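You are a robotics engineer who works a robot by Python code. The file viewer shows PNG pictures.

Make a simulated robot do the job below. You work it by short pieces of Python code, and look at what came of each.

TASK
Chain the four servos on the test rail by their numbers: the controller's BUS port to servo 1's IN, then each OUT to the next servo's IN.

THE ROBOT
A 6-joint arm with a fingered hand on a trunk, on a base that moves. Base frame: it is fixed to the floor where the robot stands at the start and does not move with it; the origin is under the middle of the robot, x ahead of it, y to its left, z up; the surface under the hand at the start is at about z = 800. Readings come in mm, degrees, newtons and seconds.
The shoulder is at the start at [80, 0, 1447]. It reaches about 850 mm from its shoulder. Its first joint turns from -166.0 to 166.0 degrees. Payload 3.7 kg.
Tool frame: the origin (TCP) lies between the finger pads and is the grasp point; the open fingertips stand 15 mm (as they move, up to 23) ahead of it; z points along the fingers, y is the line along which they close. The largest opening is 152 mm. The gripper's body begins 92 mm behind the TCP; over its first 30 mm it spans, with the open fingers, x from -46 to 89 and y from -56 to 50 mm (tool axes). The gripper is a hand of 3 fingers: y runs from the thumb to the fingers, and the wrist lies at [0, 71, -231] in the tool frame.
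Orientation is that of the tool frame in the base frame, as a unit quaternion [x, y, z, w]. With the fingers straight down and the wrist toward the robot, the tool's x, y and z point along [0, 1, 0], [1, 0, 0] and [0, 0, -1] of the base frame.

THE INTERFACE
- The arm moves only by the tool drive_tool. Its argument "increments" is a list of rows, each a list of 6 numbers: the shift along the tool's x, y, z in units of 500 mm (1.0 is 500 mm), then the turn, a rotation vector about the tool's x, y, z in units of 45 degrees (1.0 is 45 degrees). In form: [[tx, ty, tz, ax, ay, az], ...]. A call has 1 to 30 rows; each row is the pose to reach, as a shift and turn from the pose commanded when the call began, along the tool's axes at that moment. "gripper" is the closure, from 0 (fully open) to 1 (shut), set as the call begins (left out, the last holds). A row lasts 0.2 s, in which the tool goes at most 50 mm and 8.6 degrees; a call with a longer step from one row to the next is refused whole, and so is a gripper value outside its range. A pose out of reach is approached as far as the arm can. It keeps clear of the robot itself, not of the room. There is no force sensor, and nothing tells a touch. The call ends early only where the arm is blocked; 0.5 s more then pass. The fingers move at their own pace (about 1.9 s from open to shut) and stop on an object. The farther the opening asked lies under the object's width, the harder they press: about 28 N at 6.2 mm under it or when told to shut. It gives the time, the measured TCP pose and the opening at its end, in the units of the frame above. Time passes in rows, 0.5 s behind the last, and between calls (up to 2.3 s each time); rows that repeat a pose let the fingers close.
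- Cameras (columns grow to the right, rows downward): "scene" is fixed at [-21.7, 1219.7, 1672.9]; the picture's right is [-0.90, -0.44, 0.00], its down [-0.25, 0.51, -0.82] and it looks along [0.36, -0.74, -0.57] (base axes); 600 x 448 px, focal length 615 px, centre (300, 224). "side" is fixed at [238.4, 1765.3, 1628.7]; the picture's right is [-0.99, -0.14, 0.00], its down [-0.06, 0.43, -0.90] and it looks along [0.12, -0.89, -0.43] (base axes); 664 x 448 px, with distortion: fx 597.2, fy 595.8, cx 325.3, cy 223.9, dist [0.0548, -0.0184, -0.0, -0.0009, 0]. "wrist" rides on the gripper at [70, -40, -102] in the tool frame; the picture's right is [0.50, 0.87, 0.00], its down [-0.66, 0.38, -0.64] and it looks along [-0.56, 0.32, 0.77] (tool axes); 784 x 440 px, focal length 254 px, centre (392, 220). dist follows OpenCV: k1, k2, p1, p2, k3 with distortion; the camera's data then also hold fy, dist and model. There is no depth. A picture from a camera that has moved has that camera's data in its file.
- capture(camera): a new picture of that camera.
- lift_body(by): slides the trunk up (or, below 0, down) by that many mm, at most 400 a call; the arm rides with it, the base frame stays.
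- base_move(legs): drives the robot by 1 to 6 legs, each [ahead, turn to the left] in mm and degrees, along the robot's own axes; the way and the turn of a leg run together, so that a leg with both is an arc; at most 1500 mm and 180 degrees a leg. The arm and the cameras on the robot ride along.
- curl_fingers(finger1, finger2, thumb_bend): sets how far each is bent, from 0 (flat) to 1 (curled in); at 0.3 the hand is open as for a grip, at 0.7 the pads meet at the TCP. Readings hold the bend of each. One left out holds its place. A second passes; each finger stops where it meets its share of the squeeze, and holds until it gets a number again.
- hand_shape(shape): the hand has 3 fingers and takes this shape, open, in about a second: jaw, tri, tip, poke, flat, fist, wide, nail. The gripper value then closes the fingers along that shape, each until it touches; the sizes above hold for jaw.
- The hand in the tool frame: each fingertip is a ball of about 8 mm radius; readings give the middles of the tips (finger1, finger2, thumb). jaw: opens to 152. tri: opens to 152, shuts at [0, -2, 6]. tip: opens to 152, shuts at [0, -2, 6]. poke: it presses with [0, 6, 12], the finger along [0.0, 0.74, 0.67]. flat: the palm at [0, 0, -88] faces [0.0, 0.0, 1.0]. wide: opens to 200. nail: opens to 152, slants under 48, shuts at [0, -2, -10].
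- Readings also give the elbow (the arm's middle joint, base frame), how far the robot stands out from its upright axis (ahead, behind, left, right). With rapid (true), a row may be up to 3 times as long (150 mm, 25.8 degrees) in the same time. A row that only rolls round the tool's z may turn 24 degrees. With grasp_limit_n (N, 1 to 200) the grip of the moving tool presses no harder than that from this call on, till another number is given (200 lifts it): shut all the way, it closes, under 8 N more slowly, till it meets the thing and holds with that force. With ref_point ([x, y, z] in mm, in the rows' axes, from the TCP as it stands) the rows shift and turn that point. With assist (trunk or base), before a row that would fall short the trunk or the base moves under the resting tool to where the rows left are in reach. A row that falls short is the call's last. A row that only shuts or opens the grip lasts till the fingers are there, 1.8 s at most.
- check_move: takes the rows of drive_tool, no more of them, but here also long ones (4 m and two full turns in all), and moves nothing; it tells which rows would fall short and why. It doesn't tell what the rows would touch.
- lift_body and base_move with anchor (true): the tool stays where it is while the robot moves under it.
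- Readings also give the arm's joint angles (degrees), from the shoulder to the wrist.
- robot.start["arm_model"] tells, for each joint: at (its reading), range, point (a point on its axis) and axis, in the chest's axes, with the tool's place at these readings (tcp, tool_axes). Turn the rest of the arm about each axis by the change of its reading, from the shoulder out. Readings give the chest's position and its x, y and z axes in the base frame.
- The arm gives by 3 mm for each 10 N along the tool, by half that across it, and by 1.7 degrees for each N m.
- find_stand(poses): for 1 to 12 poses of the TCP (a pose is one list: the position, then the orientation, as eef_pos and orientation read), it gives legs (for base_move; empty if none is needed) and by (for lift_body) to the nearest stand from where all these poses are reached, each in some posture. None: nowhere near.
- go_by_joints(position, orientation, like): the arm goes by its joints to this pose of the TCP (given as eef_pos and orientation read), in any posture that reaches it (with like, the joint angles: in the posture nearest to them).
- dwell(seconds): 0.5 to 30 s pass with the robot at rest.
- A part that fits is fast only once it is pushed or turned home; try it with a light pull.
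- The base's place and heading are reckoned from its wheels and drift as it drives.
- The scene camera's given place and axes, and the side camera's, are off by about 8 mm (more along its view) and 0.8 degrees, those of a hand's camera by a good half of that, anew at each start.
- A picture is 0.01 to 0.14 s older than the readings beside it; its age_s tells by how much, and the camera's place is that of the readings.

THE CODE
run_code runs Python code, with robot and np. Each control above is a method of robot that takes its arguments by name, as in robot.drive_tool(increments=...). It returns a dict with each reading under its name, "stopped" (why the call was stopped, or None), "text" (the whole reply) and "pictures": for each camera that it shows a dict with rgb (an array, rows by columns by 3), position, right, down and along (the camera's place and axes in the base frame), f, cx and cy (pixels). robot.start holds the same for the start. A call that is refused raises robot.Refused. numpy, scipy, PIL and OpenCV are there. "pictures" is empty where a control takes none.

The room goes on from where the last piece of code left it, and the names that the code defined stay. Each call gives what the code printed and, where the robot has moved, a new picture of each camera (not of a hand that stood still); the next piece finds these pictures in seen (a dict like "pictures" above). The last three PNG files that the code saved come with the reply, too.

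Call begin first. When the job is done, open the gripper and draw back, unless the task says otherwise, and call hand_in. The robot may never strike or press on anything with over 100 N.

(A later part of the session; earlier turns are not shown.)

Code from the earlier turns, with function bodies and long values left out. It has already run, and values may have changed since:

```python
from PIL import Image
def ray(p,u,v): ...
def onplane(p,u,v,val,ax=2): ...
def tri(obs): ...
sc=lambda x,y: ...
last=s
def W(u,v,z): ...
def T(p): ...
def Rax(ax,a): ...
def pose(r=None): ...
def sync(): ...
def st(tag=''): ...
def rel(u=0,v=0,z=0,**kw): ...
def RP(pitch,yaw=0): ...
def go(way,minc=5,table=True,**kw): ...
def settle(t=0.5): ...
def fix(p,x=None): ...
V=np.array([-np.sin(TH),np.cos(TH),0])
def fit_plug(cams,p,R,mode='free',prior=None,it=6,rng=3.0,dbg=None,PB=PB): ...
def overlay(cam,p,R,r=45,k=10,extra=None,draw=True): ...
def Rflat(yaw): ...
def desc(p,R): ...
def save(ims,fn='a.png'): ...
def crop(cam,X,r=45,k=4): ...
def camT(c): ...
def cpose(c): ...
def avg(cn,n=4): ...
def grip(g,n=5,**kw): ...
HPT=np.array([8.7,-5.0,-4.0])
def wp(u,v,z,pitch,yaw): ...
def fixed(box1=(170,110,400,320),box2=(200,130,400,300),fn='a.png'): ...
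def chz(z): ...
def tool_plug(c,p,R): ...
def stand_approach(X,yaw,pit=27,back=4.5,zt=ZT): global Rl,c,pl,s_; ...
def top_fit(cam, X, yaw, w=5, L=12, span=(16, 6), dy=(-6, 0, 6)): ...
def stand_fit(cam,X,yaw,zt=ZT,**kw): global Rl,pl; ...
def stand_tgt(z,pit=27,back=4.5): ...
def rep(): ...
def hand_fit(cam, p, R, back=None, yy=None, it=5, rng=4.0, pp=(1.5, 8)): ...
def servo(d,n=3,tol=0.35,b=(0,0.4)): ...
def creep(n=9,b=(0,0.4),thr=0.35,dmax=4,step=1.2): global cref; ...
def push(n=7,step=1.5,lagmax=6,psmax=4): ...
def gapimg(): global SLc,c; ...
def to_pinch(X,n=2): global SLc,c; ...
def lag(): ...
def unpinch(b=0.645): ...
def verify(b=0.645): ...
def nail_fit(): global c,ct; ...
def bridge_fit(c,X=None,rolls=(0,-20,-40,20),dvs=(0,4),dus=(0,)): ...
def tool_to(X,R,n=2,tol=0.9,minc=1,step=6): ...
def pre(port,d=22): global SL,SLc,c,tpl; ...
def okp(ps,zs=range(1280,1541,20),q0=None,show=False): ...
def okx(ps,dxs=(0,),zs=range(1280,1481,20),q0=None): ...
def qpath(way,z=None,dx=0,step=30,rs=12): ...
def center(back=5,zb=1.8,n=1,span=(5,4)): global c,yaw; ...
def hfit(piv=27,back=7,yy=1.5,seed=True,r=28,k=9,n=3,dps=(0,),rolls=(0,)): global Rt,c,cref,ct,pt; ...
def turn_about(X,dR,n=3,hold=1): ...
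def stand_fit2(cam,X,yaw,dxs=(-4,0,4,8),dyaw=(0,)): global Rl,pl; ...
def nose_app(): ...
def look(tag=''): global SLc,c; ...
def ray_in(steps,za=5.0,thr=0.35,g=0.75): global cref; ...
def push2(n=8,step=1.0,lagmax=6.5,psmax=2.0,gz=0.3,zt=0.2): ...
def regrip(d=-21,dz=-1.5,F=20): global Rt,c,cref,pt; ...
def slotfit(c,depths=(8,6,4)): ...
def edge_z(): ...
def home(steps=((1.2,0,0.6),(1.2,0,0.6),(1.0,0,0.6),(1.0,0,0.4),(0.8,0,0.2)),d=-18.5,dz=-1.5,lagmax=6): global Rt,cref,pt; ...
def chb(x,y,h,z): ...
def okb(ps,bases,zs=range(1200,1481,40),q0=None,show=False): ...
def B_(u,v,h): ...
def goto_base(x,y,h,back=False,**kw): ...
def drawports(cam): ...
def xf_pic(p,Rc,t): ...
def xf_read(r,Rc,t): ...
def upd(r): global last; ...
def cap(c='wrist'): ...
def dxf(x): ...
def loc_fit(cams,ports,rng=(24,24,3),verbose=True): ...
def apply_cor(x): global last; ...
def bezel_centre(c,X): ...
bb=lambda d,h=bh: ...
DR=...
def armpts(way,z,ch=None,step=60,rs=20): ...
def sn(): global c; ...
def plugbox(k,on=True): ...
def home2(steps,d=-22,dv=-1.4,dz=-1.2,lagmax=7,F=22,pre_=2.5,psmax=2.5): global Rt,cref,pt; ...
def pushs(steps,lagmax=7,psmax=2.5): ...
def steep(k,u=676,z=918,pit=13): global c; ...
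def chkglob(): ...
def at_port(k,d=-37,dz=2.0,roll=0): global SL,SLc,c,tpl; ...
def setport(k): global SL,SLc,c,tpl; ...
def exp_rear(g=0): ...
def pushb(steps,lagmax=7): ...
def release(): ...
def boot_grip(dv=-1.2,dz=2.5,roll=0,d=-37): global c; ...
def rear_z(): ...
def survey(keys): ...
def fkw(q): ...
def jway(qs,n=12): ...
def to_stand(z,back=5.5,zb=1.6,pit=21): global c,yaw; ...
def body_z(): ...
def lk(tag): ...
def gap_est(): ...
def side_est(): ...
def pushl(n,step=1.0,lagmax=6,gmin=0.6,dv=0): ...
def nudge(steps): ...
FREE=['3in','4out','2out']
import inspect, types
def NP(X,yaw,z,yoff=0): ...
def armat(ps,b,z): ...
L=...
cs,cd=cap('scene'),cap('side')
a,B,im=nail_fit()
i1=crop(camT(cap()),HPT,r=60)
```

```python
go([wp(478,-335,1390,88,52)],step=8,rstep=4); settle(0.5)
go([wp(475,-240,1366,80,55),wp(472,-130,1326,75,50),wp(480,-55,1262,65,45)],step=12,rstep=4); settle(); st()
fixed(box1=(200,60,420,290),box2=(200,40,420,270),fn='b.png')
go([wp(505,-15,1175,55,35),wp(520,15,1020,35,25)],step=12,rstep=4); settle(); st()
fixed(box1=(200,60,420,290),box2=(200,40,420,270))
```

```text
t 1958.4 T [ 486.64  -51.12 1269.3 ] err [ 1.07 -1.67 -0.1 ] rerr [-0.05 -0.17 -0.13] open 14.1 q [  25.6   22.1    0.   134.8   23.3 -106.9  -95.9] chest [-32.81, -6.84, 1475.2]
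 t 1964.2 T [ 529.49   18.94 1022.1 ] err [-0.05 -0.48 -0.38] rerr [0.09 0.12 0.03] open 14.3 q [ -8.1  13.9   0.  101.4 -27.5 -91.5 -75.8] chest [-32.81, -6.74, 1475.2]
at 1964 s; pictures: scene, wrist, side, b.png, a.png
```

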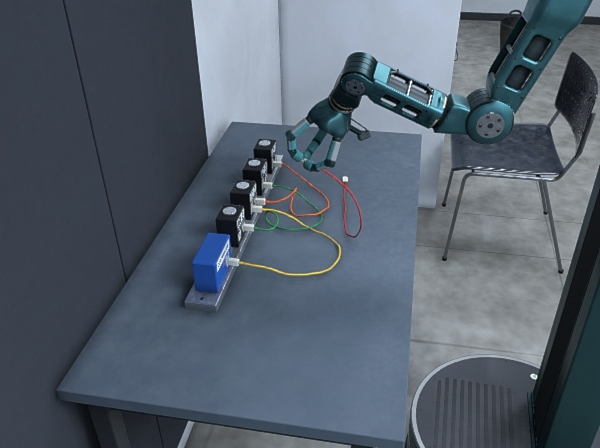

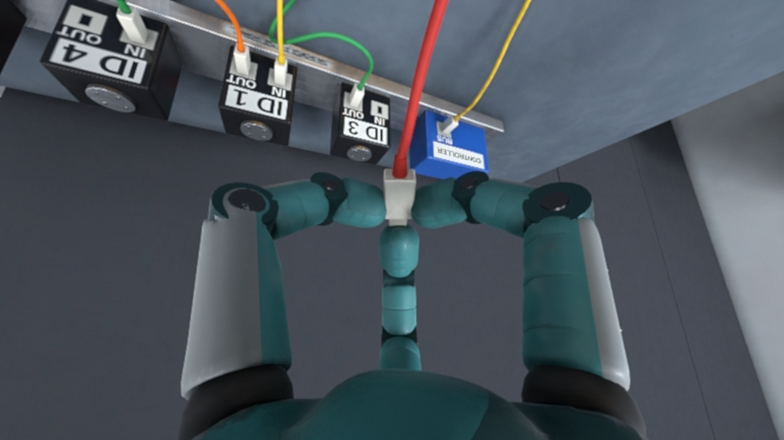

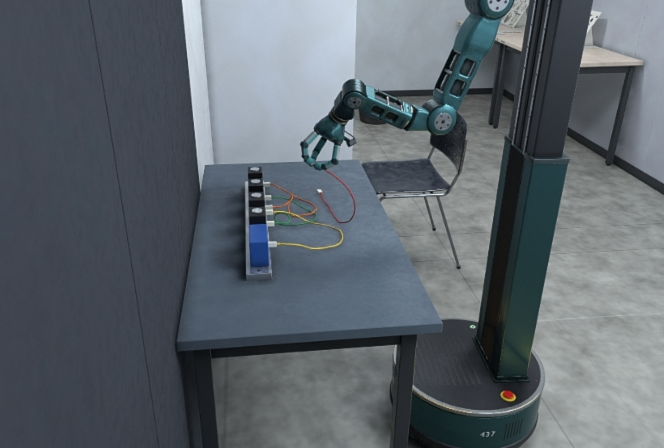

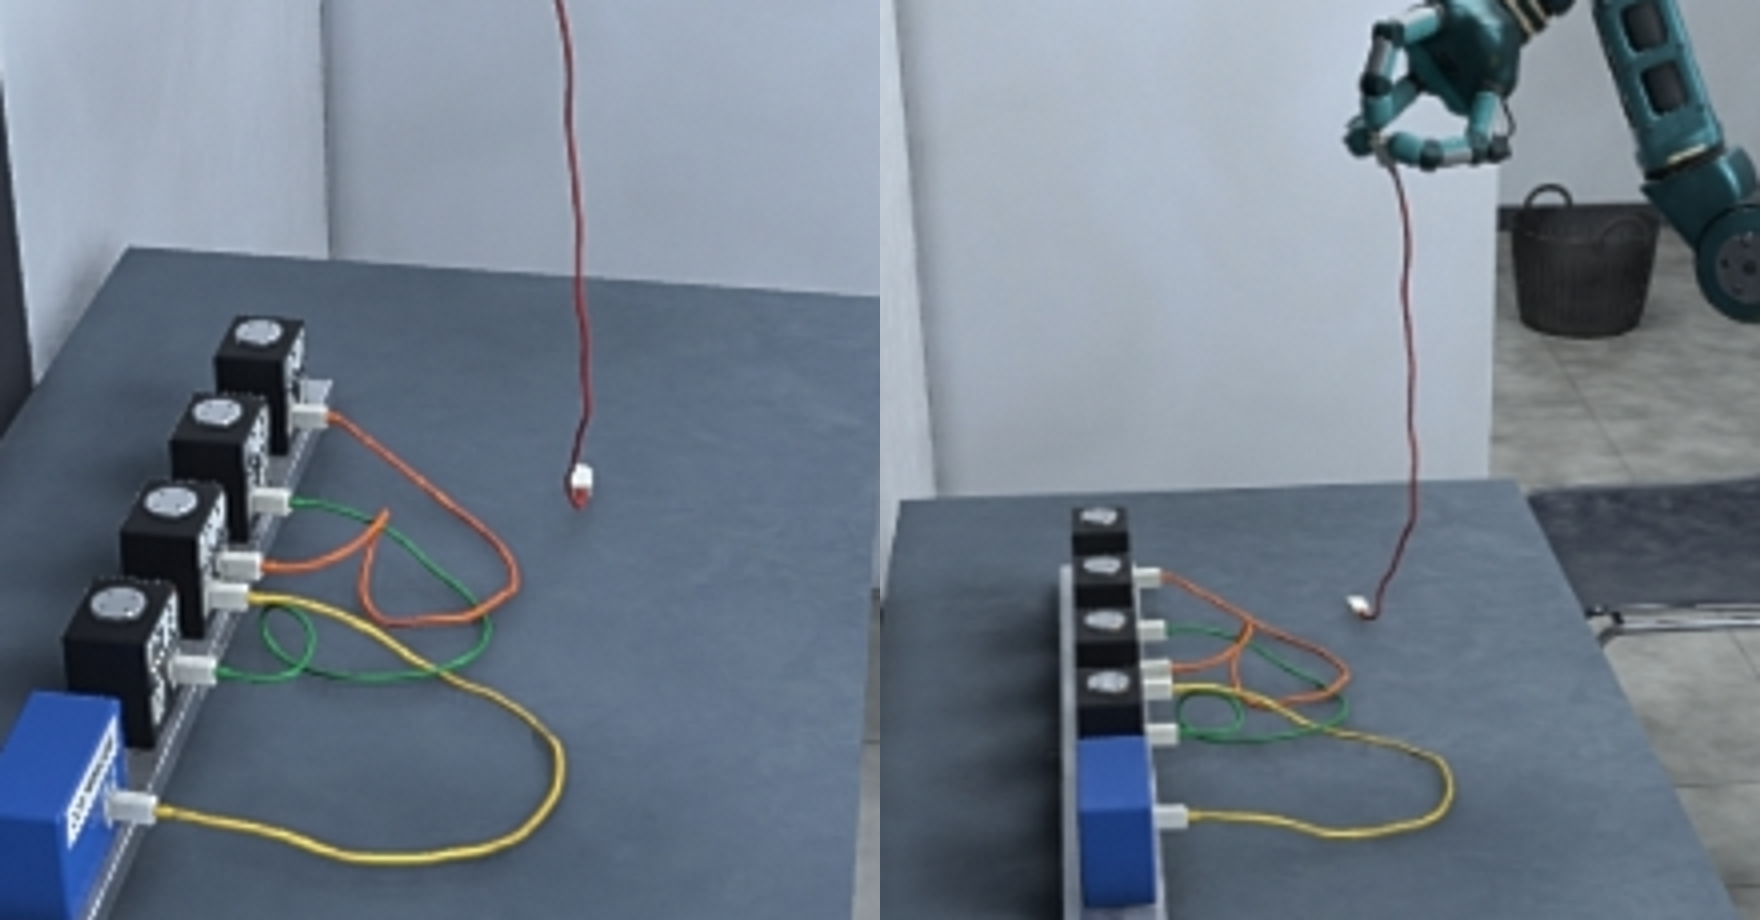

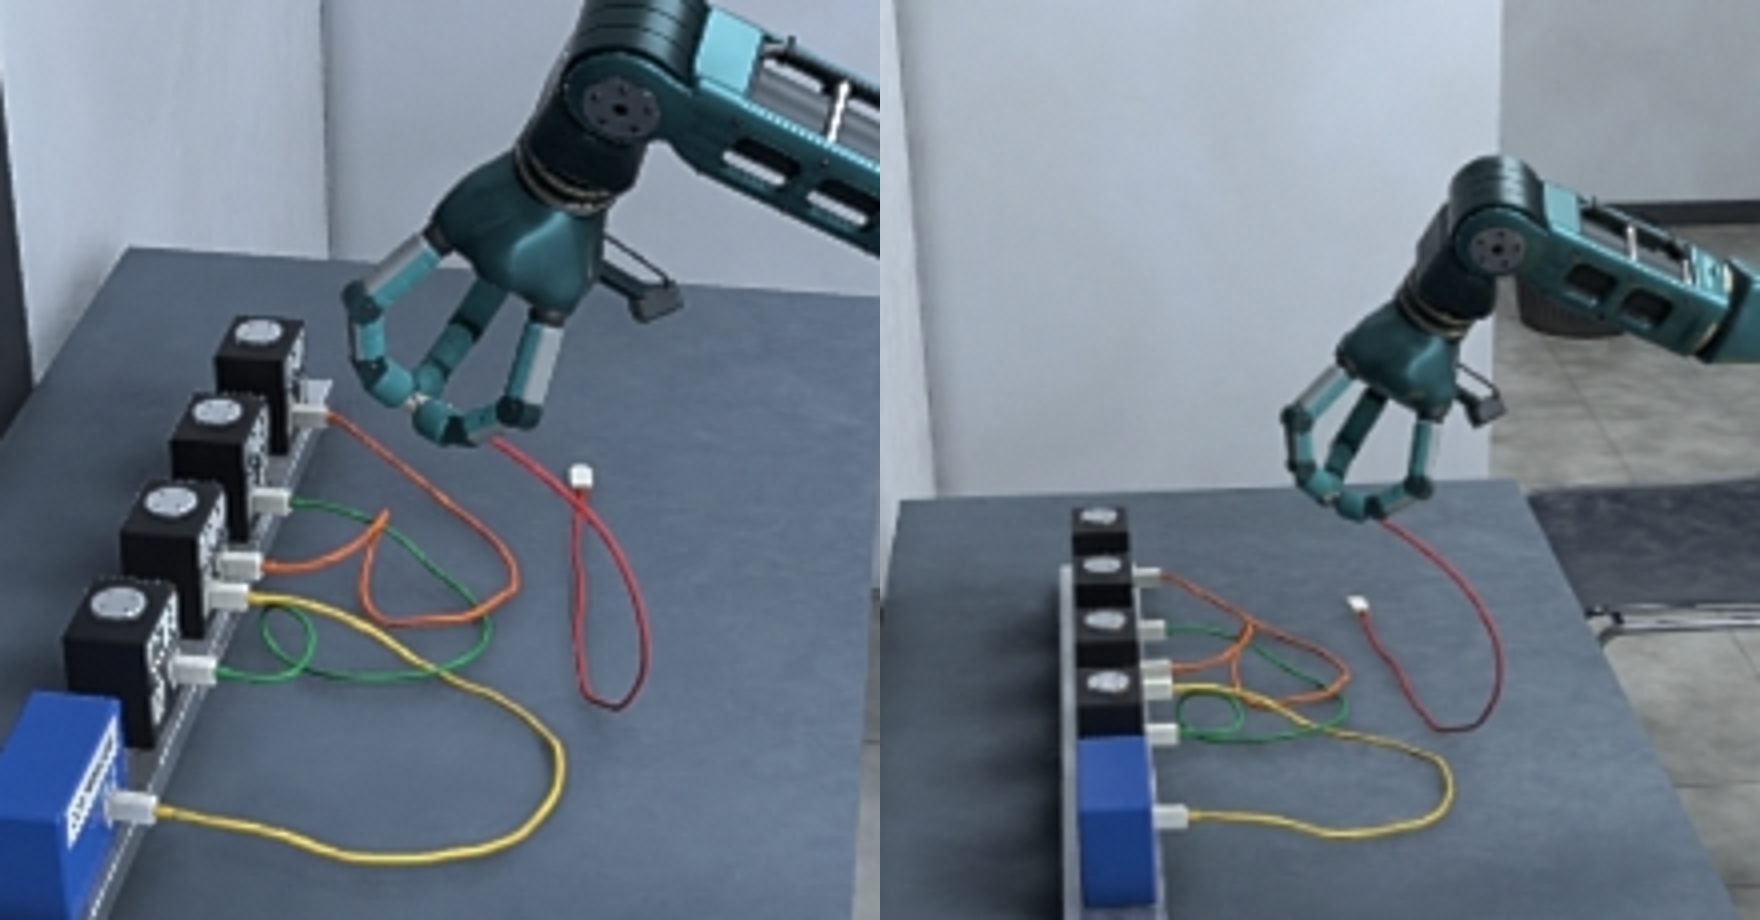

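```python
for p,R in DR:
    X_=T(p+R@HPT); d=desc(np.zeros(3),R@RP(0,0).T@Rflat(0))[1]; print(X_.round(0),d.round(0))
L=[wp(620,-10,1080,45,25),wp(695,-45,1195,62,25)]+DR+[wp(692,120,912,0,104),wp(683,122.5,905.5,0,96)]
okb(L,[(127,27,12.5),(100,22,12.5),(80,18,12.5)],zs=range(1340,1481,20))
okb([pose()],[(127,27,12.5),(100,22,12.5),(80,18,12.5)],zs=range(1340,1481,20))
cs,cd=cap('scene'),cap('side'); print(T(onplane(cs,345.3,179,805)),T(onplane(cd,319.5,190.7,805)))
a,B,im=nail_fit(); print(a,last['fingertips']); save([im])
```

```text
[ 720.   10. 1000.] [35. 44.  0.]
[765.  10. 945.] [25. 40.  0.]
[760.  25. 925.] [35. 35. -0.]
[735.  75. 922.] [62. 22. -0.]
[712. 110. 914.] [80. 10. -0.]
[695. 128. 911.] [90.  0.  0.]
[682. 121. 908.] [90.  0.  0.]
(127, 27, 12.5) [(1340, 23), (1360, 13), (1380, 3), (1400, 'ok3'), (1420, 'ok8'), (1440, 'ok12'), (1460, 'ok17'), (1480, 'ok16')]
(100, 22, 12.5) [(1340, 17), (1360, 7), (1380, 'ok1'), (1400, 'ok5'), (1420, 'ok10'), (1440, 'ok14'), (1460, 'ok18'), (1480, 'ok16')]
(80, 18, 12.5) [(1340, 12), (1360, 2), (1380, 'ok3'), (1400, 'ok7'), (1420, 'ok11'), (1440, 'ok15'), (1460, 'ok12'), (1480, 3)]
(127, 27, 12.5) [(1340, 36), (1360, 22), (1380, 10), (1400, 'ok0'), (1420, 'ok5'), (1440, 'ok5'), (1460, 'ok4'), (1480, 'ok2')]
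(100, 22, 12.5) [(1340, 27), (1360, 17), (1380, 7), (1400, 'ok1'), (1420, 'ok6'), (1440, 'ok10'), (1460, 'ok8'), (1480, 'ok7')]
(80, 18, 12.5) [(1340, 25), (1360, 15), (1380, 5), (1400, 'ok2'), (1420, 'ok6'), (1440, 'ok11'), (1460, 'ok11'), (1480, 'ok10')]
[ 452.21 -299.06  805.  ] [ 453.86 -345.05  805.  ]
0 [ 514.    12.  1021.7] [18.1 39.   3.6] 18 0.48
-10 [ 521.9   16.5 1021. ] [24.8 22.6 -0.6] 24 0.33
-20 [ 522.1   16.6 1020.1] [24.8 15.1 -1.1] 25 0.32
10 [ 512.3   11.  1022.1] [17.8 39.7  3.4] 19 0.31
[ 7.75 -3.18 -2.59] [[13.4, 7.7, -10.1], [-11.0, 6.7, -12.7], [0.6, -16.3, -9.6]]
at 1964 s; pictures: a.png
```

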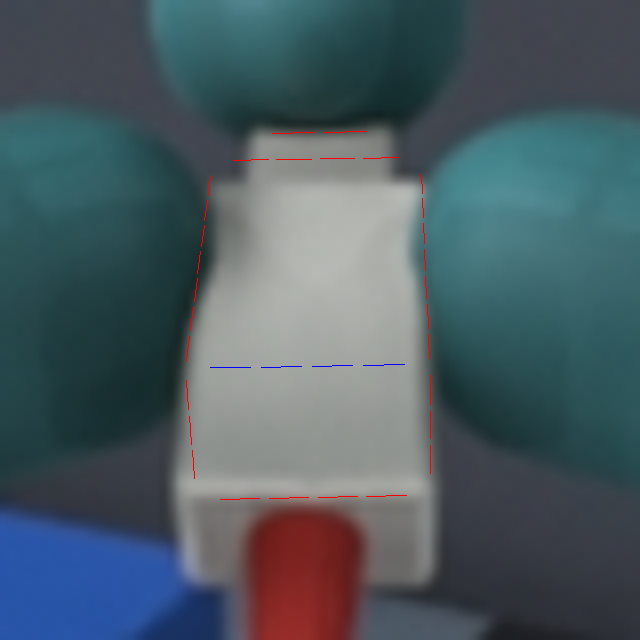

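```python
r=upd(robot.lift_body(by=-35,anchor=True)); settle(); 
r=upd(robot.base_move(legs=[[140,0]],anchor=True)); print(r['stopped']); settle(); sync(); st(); print(last['robot x, y, heading'])
cams=[]
for g in (wp(560,20,985,35,20),wp(560,-110,980,35,5)):
    go([g],step=15); settle(); cams.append(fix(avg('wrist',2)))
x=loc_fit(cams,FREE,rng=(24,24,3)); apply_cor(x)
c=fix(cap()); Image.fromarray(drawports(c)).save('b.png')
```

```text
None
 t 1970.6 T [ 531.27   19.38 1023.1 ] err [0. 0. 0.] rerr [0. 0. 0.] open 14.1 q [ -12.9   -5.4    0.   133.7  -30.5 -104.9  -78.5] chest [103.64, 24.1, 1441.3]
[103.9, 23.8, 12.63]
coarse [-1.5  0.1  0.1] fine [-1.2   0.46  0.12  0.16] ['3in', '4out', '3in', '4out', '2out'] [-0.3 -0.2  0.2  0.2  0.2  0.1 -0.2 -0.1 -0.2 -0.2  0.2]
base [102.8, 22.8, 12.75]
at 1976 s; pictures: scene, wrist, side, b.png
```

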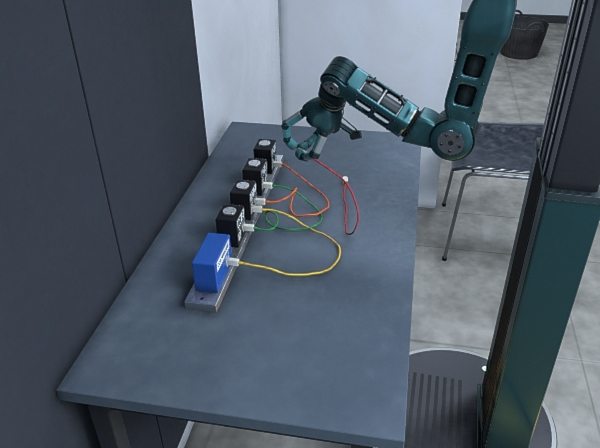

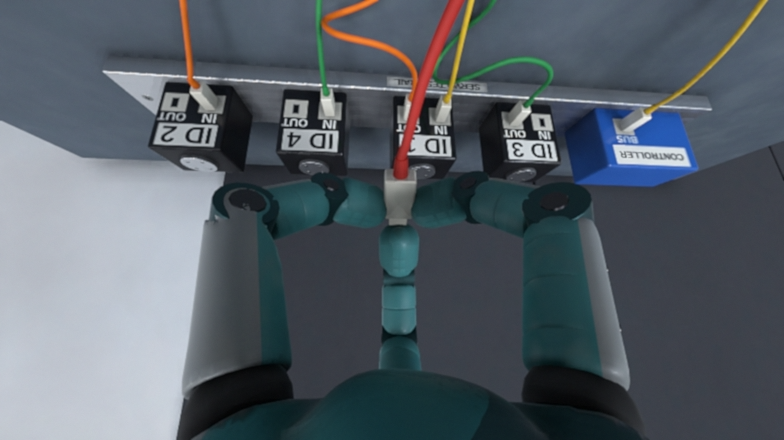

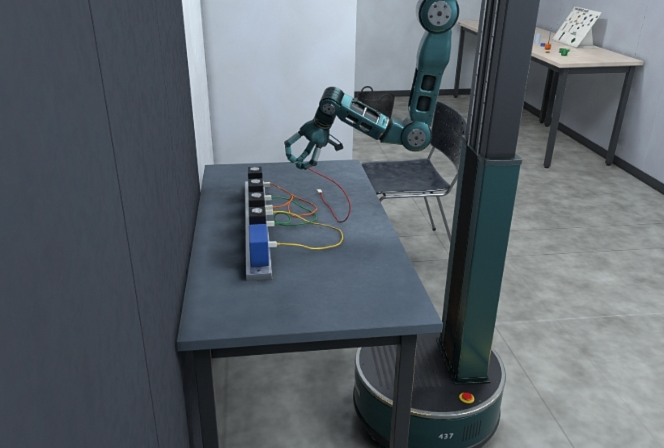

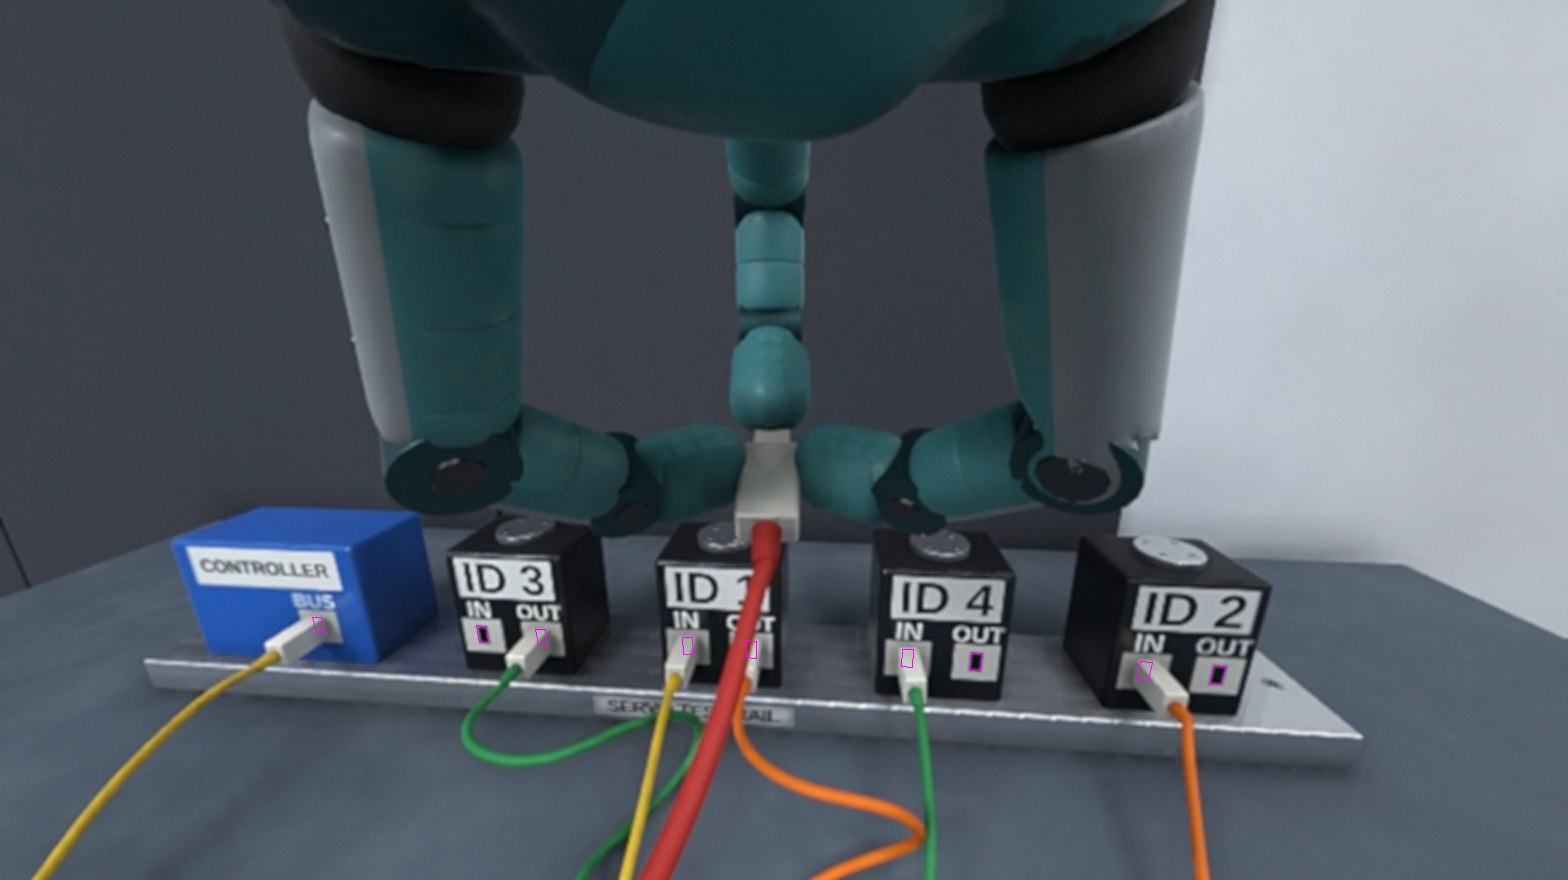

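```python
go([wp(620,-70,1080,45,20),wp(690,-40,1170,58,25)],step=15,rstep=4); settle()
go([wp(715,0,1060,50,32),DR[0],DR[1]],step=12,rstep=4); settle(); st()
fixed(box1=(180,110,400,300),box2=(200,110,400,280))
```

```text
t 1986.2 T [772.25  12.42 949.  ] err [-2.06 -1.89  0.61] rerr [ 0.01 -0.03  0.04] open 14.1 q [ -6.3  27.7   0.   68.3 -27.  -69.6 -65.8] chest [102.59, 22.91, 1441.3]
at 1986 s; pictures: scene, wrist, side, a.png
```

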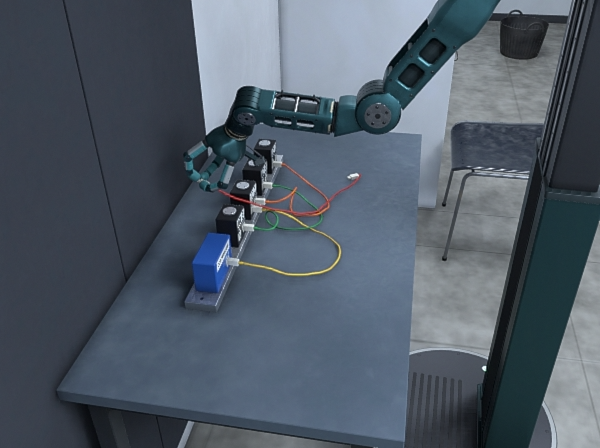

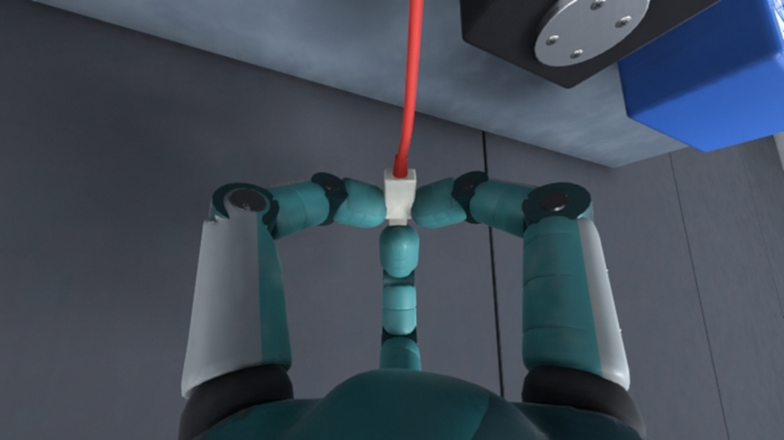

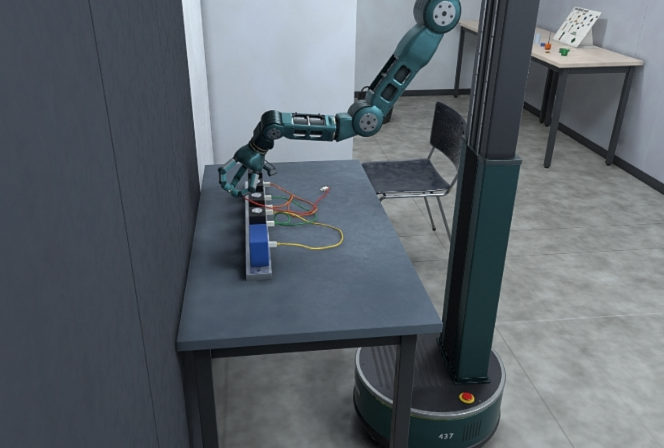

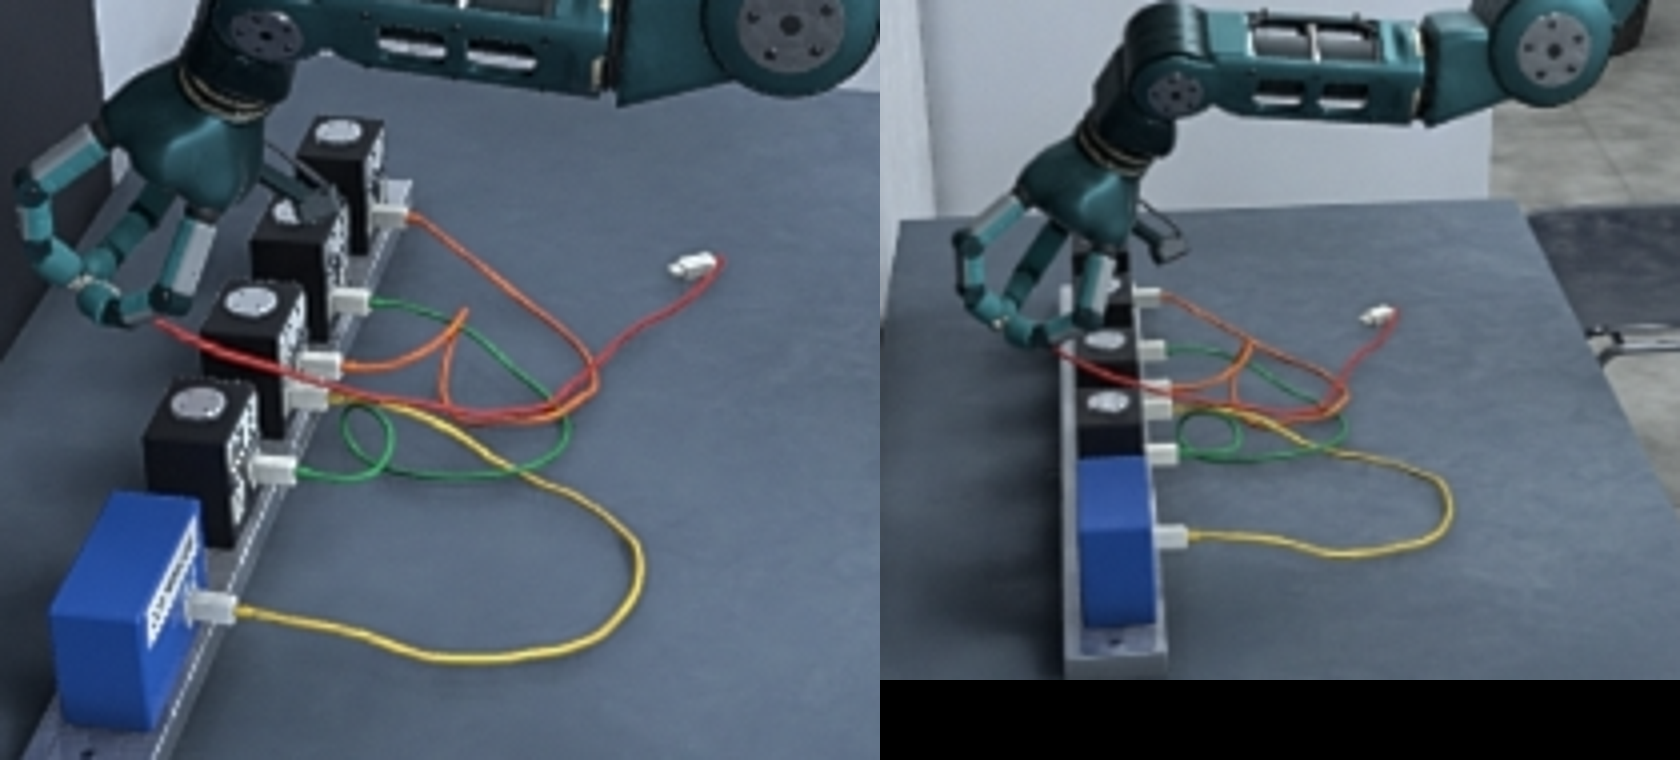

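```python
go(DR[2:4],step=8,rstep=3,minc=2); settle(); c=fix(cap()); i1=c['rgb'][::-1,::-1]
go(DR[4:6],step=8,rstep=3,minc=2); settle(); st(); c=fix(cap()); i2=c['rgb'][::-1,::-1]
save([i1,i2],'b.png')
fixed(box1=(180,110,400,300),box2=(200,110,400,280))
```

```text
t 1994.0 T [694.86 137.66 907.  ] err [-0.16 -0.37  0.  ] rerr [-0.09  0.21  0.07] open 14.2 q [ -25.    35.     0.    53.1  -34.1  -65.3 -119.7] chest [102.49, 23.01, 1441.3]
at 1994 s; pictures: scene, wrist, side, b.png, a.png
```

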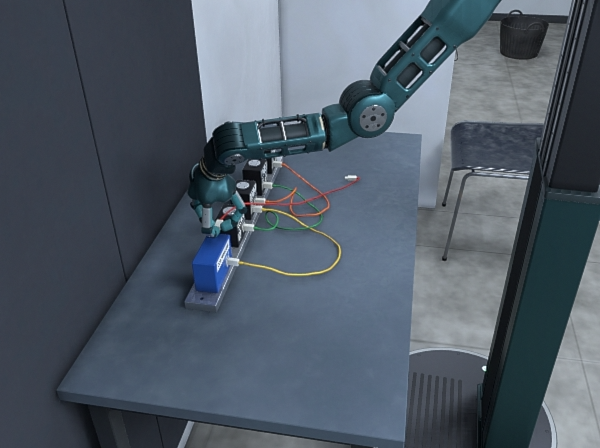

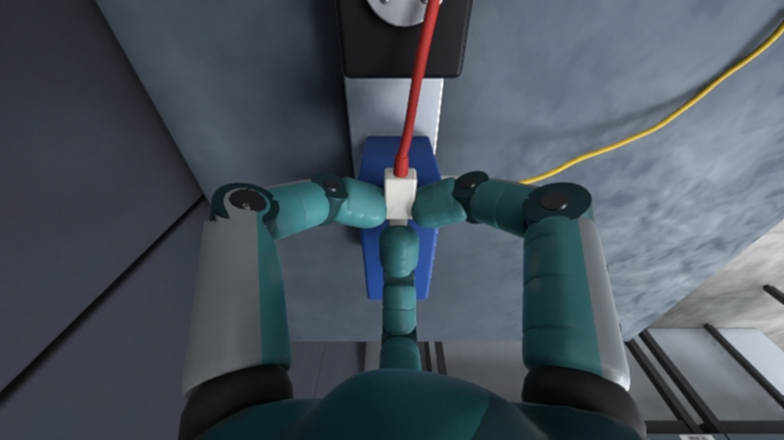

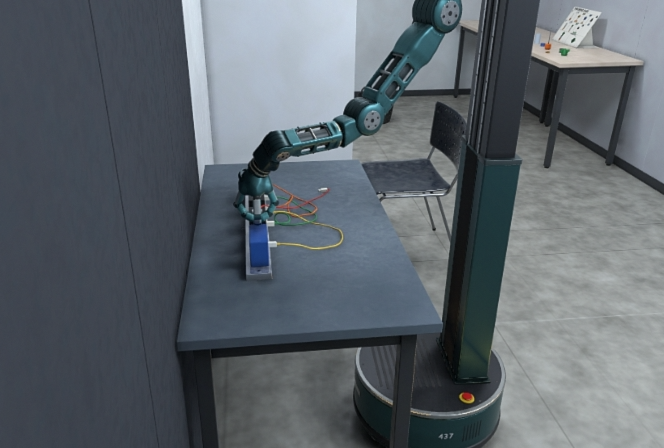

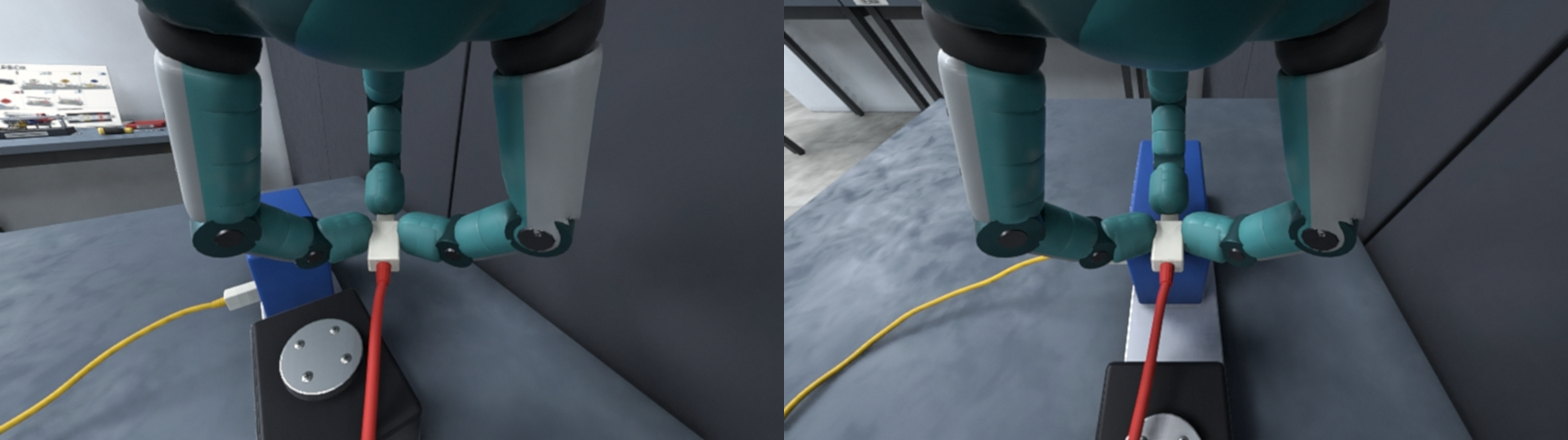

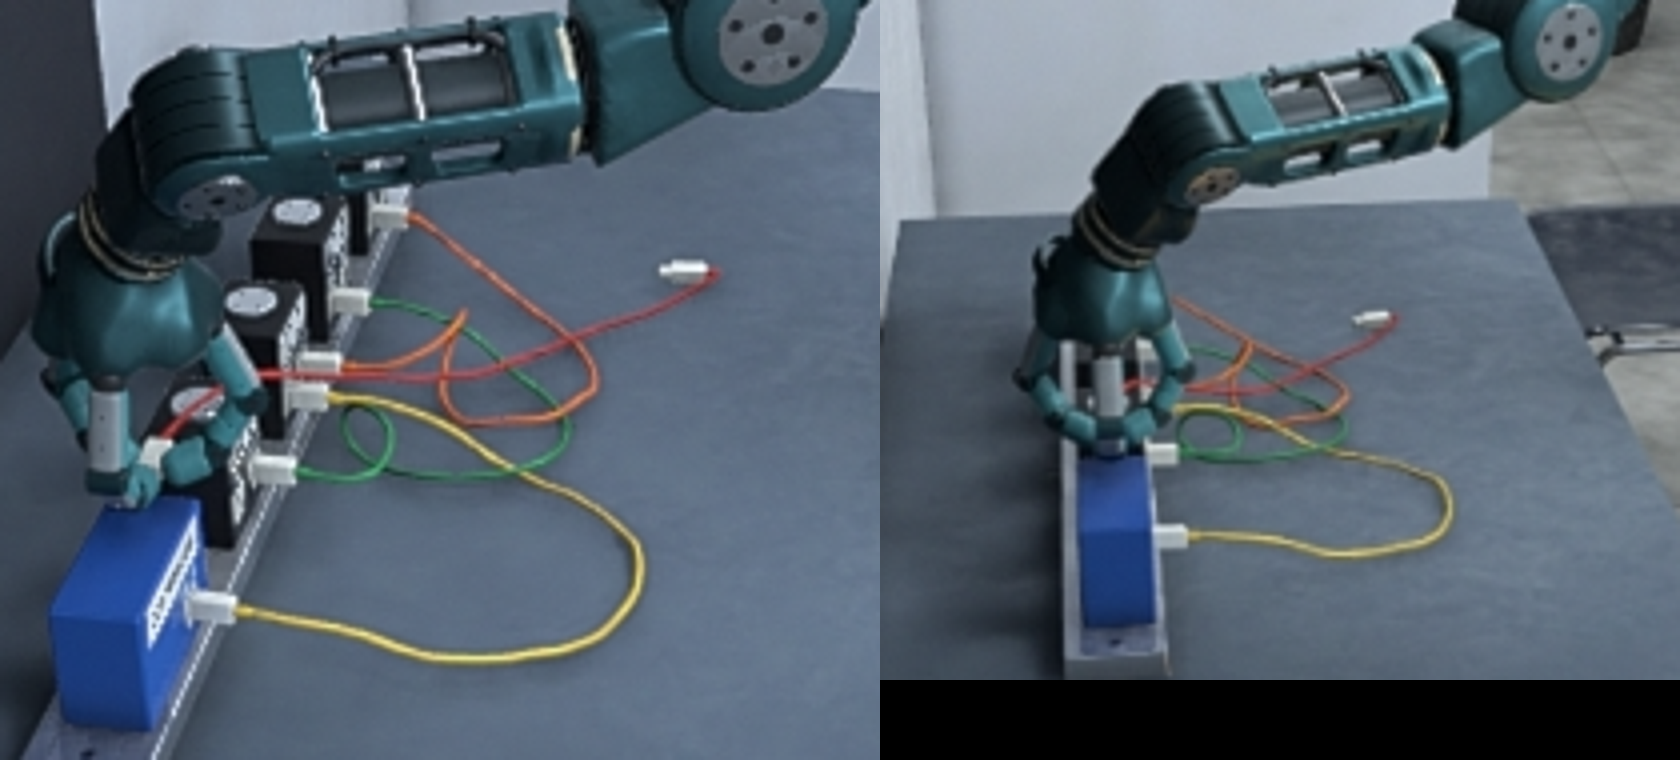

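```python
go([wp(693,124,913,0,105)],step=5,rstep=3,minc=2); settle(); st()
c=fix(avg('wrist',3)); ct=camT(c); res=[]
for pit in (-5,-12,-20,-28):
  for dx in (0,-2.5,-5):
    R=RP(0,0).T@Rflat(0)@Rax([0,1,0],-pit); a,B,inf=fit_plug(ct,np.array(HPT,float)+R[:,0]*dx,R,prior=(3,3,2,10,10,10),rng=4)
    ph,Rh=cpose(c); d=desc(Rh@a+ph,Rh@B); print(pit,dx,d[0].round(1),d[1].round(1),inf['n'],inf['rms']); res.append((inf['n']-40*inf['rms'],a,B))
_,a,B=max(res,key=lambda x:x[0]); save([overlay(ct,a,B,r=40,k=8),crop(ct,HPT,r=40,k=8)])
```

```text
t 1996.2 T [692.13 132.71 909.6 ] err [ 1.7  -0.98  0.6 ] rerr [-0.1  -0.06 -0.15] open 14.1 q [ -23.1   30.7    0.    61.5  -25.4  -60.4 -138.2] chest [102.49, 23.01, 1441.3]
-5 0 [693.6 120.4 912. ] [104.5 -36.7   1.3] 11 0.33
-5 -2.5 [693.7 119.5 914.6] [105.1  -4.    0.3] 27 0.31
-5 -5 [693.7 119.5 914.7] [105.1  -4.    0.4] 27 0.31
-12 0 [691.6 126.7 911.9] [106.3 -10.   -0.9] 17 0.32
-12 -2.5 [693.5 119.4 914.8] [106.   -4.1   1.5] 26 0.28
-12 -5 [693.7 119.5 914.7] [105.1  -4.    0.3] 27 0.31
-20 0 [692.6 123.2 914.3] [105.3 -28.6  -0.4] 20 0.5
-20 -2.5 [691.9 126.5 909.5] [104.9 -24.6  -0.8] 22 0.38
-20 -5 [694.2 120.5 916.8] [102.2 -26.9   7.4] 13 0.48
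-28 0 [691.9 126.1 910.1] [105.2 -25.   -0.3] 21 0.39
-28 -2.5 [691.9 126.5 909.5] [104.9 -24.6  -0.8] 22 0.38
-28 -5 [691.9 125.8 910.6] [105.8 -25.4  -0.2] 19 0.26
at 1996 s; pictures: scene, wrist, side, a.png
```

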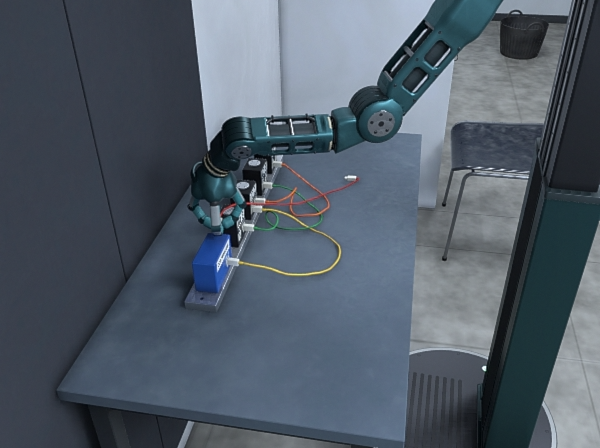

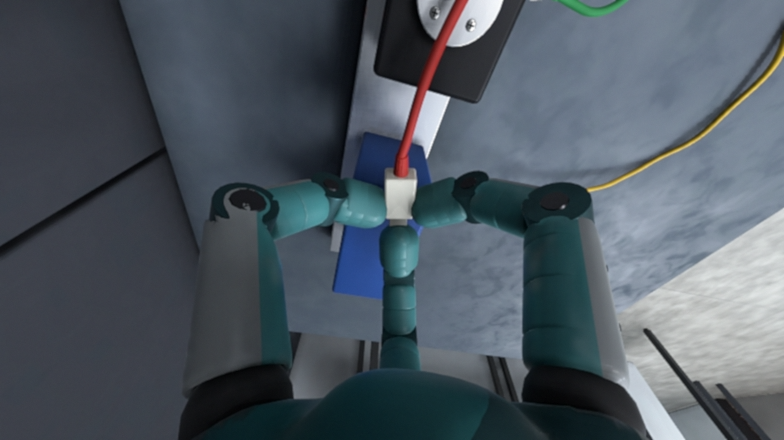

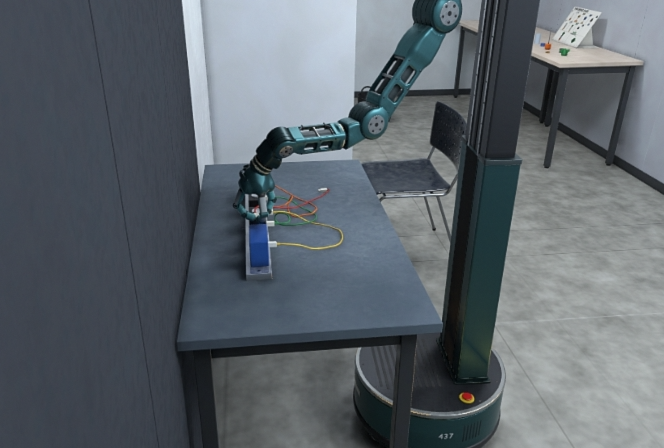

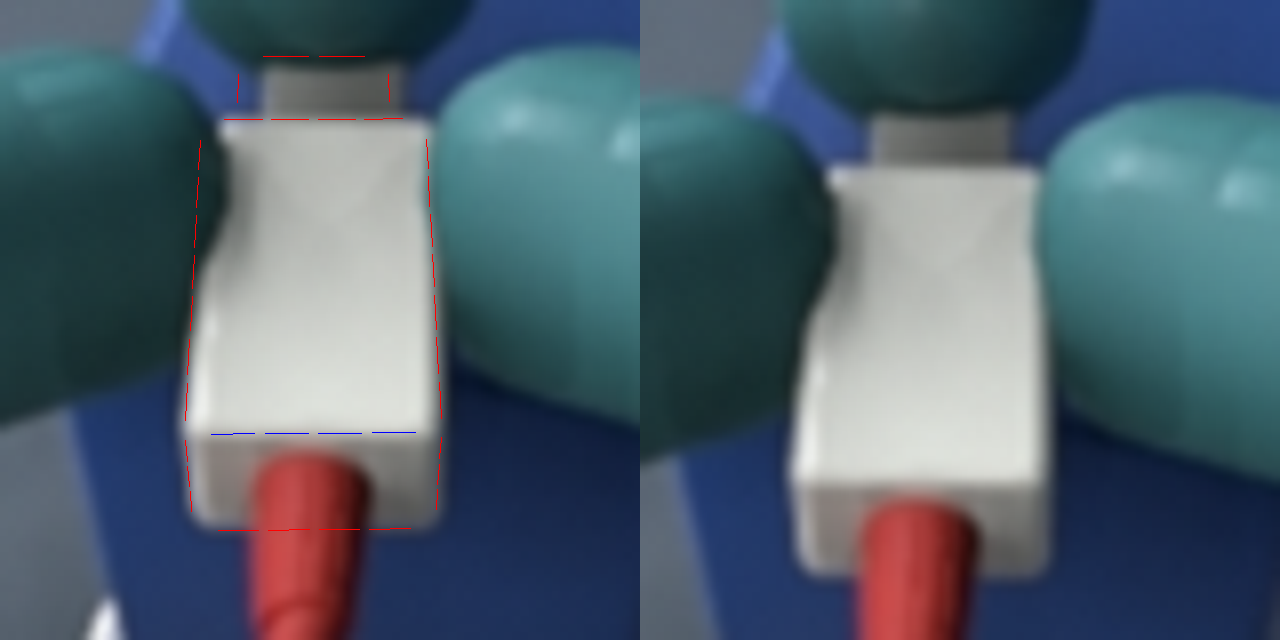

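```python
go([wp(684,125,907,0,97)],step=4,rstep=3,minc=0.5); settle(); st()
def nf():
    global c,ct
    c=fix(avg('wrist',2)); ct=camT(c)
    R=RP(0,0).T@Rflat(0)@Rax([0,1,0],5); a,B,inf=fit_plug(ct,np.array(HPT,float)+R[:,0]*-3.5,R,prior=(3,3,2,10,10,10),rng=4)
    ph,Rh=cpose(c); d=desc(Rh@a+ph,Rh@B); print(d[0].round(1),d[1].round(1),inf['n'],inf['rms'],lag()); return overlay(ct,a,B,r=50,k=5)
ims=[nf()]
rel(0,0,-2.5,hold=2); ims.append(nf())
save(ims)
```

```text
t 1998.0 T [682.89 134.58 903.3 ] err [ 0.09 -0.38  0.3 ] rerr [-0.   -0.   -0.01] open 14.0 q [ -24.6   30.7    0.    60.3  -30.4  -63.7 -128.2] chest [102.49, 23.11, 1441.3]
[683.  120.7 909.5] [95.6 -6.8 -0.8] 27 0.28 [ 0.1 -0.4  0.3]
[683.7 121.3 906. ] [95.8 -6.  -0.9] 34 0.33 [-0.4  0.9 -0.1]
at 1999 s; pictures: scene, wrist, side, a.png
```

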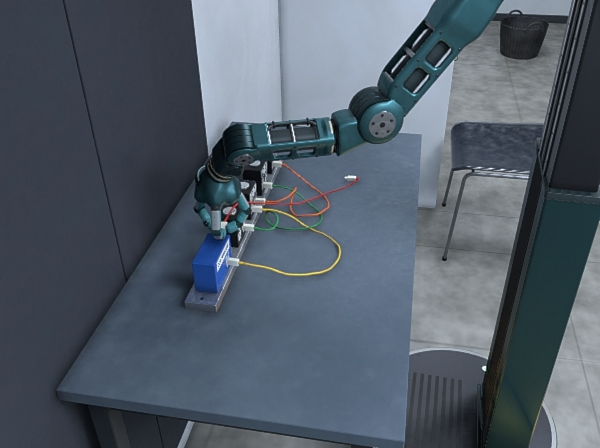

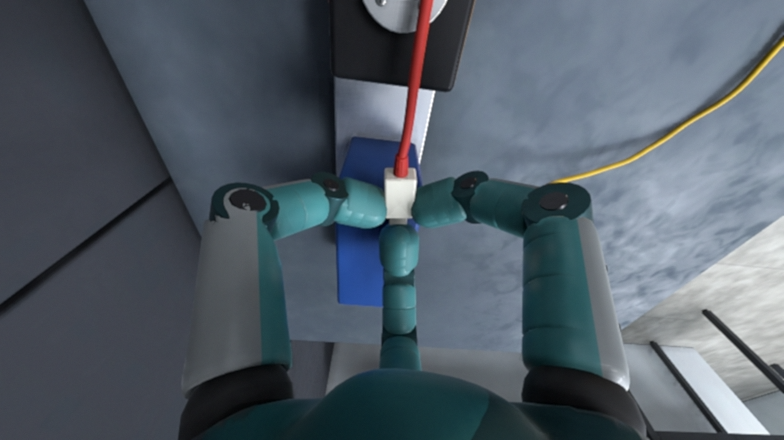

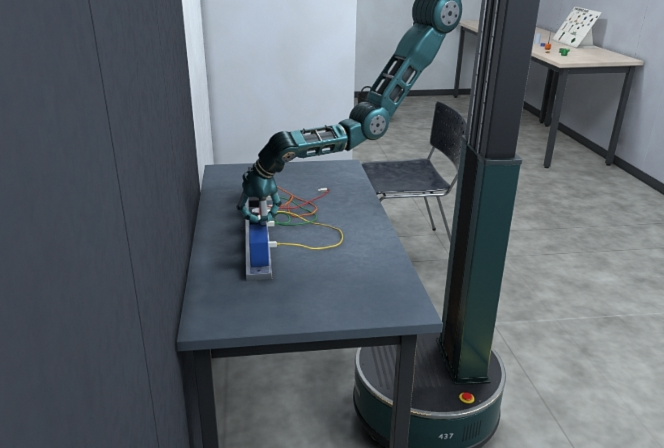

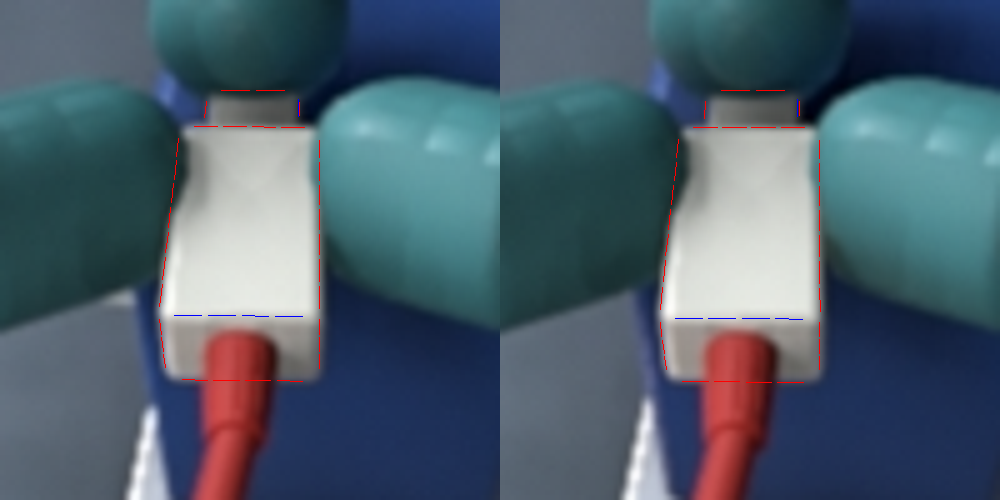

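```python
rel(0,0,-3.0,hold=2); ims=[nf()]; st()
grip(0.82,6); c=fix(cap()); ims.append(crop(camT(c),HPT,r=50,k=5))
rel(0,0,24,step=6,hold=2); c=fix(avg('wrist',2))
pl,Rl=bridge_fit(c,W(683,121,901),rolls=(0,),dvs=(-5,-2,0,2)); ims.append(overlay(c,pl,Rl,r=50,k=5)); save(ims)
```

```text
[682.6 120.6 901. ] [96.  -7.3 -0.9] 34 0.3 [-0.3 -0.5 -0.8]
 t 2000.2 T [682.45 134.5  896.7 ] err [-0.34 -0.46 -0.8 ] rerr [-0.   -0.   -0.01] open 13.5 q [ -24.6   30.7    0.    58.7  -30.8  -62.3 -127.3] chest [102.49, 23.11, 1441.3]
(array([683.82, 119.69, 901.11]), array([92.97, -4.68, -1.15])) 31 0.23
at 2004 s; pictures: scene, wrist, side, a.png
```

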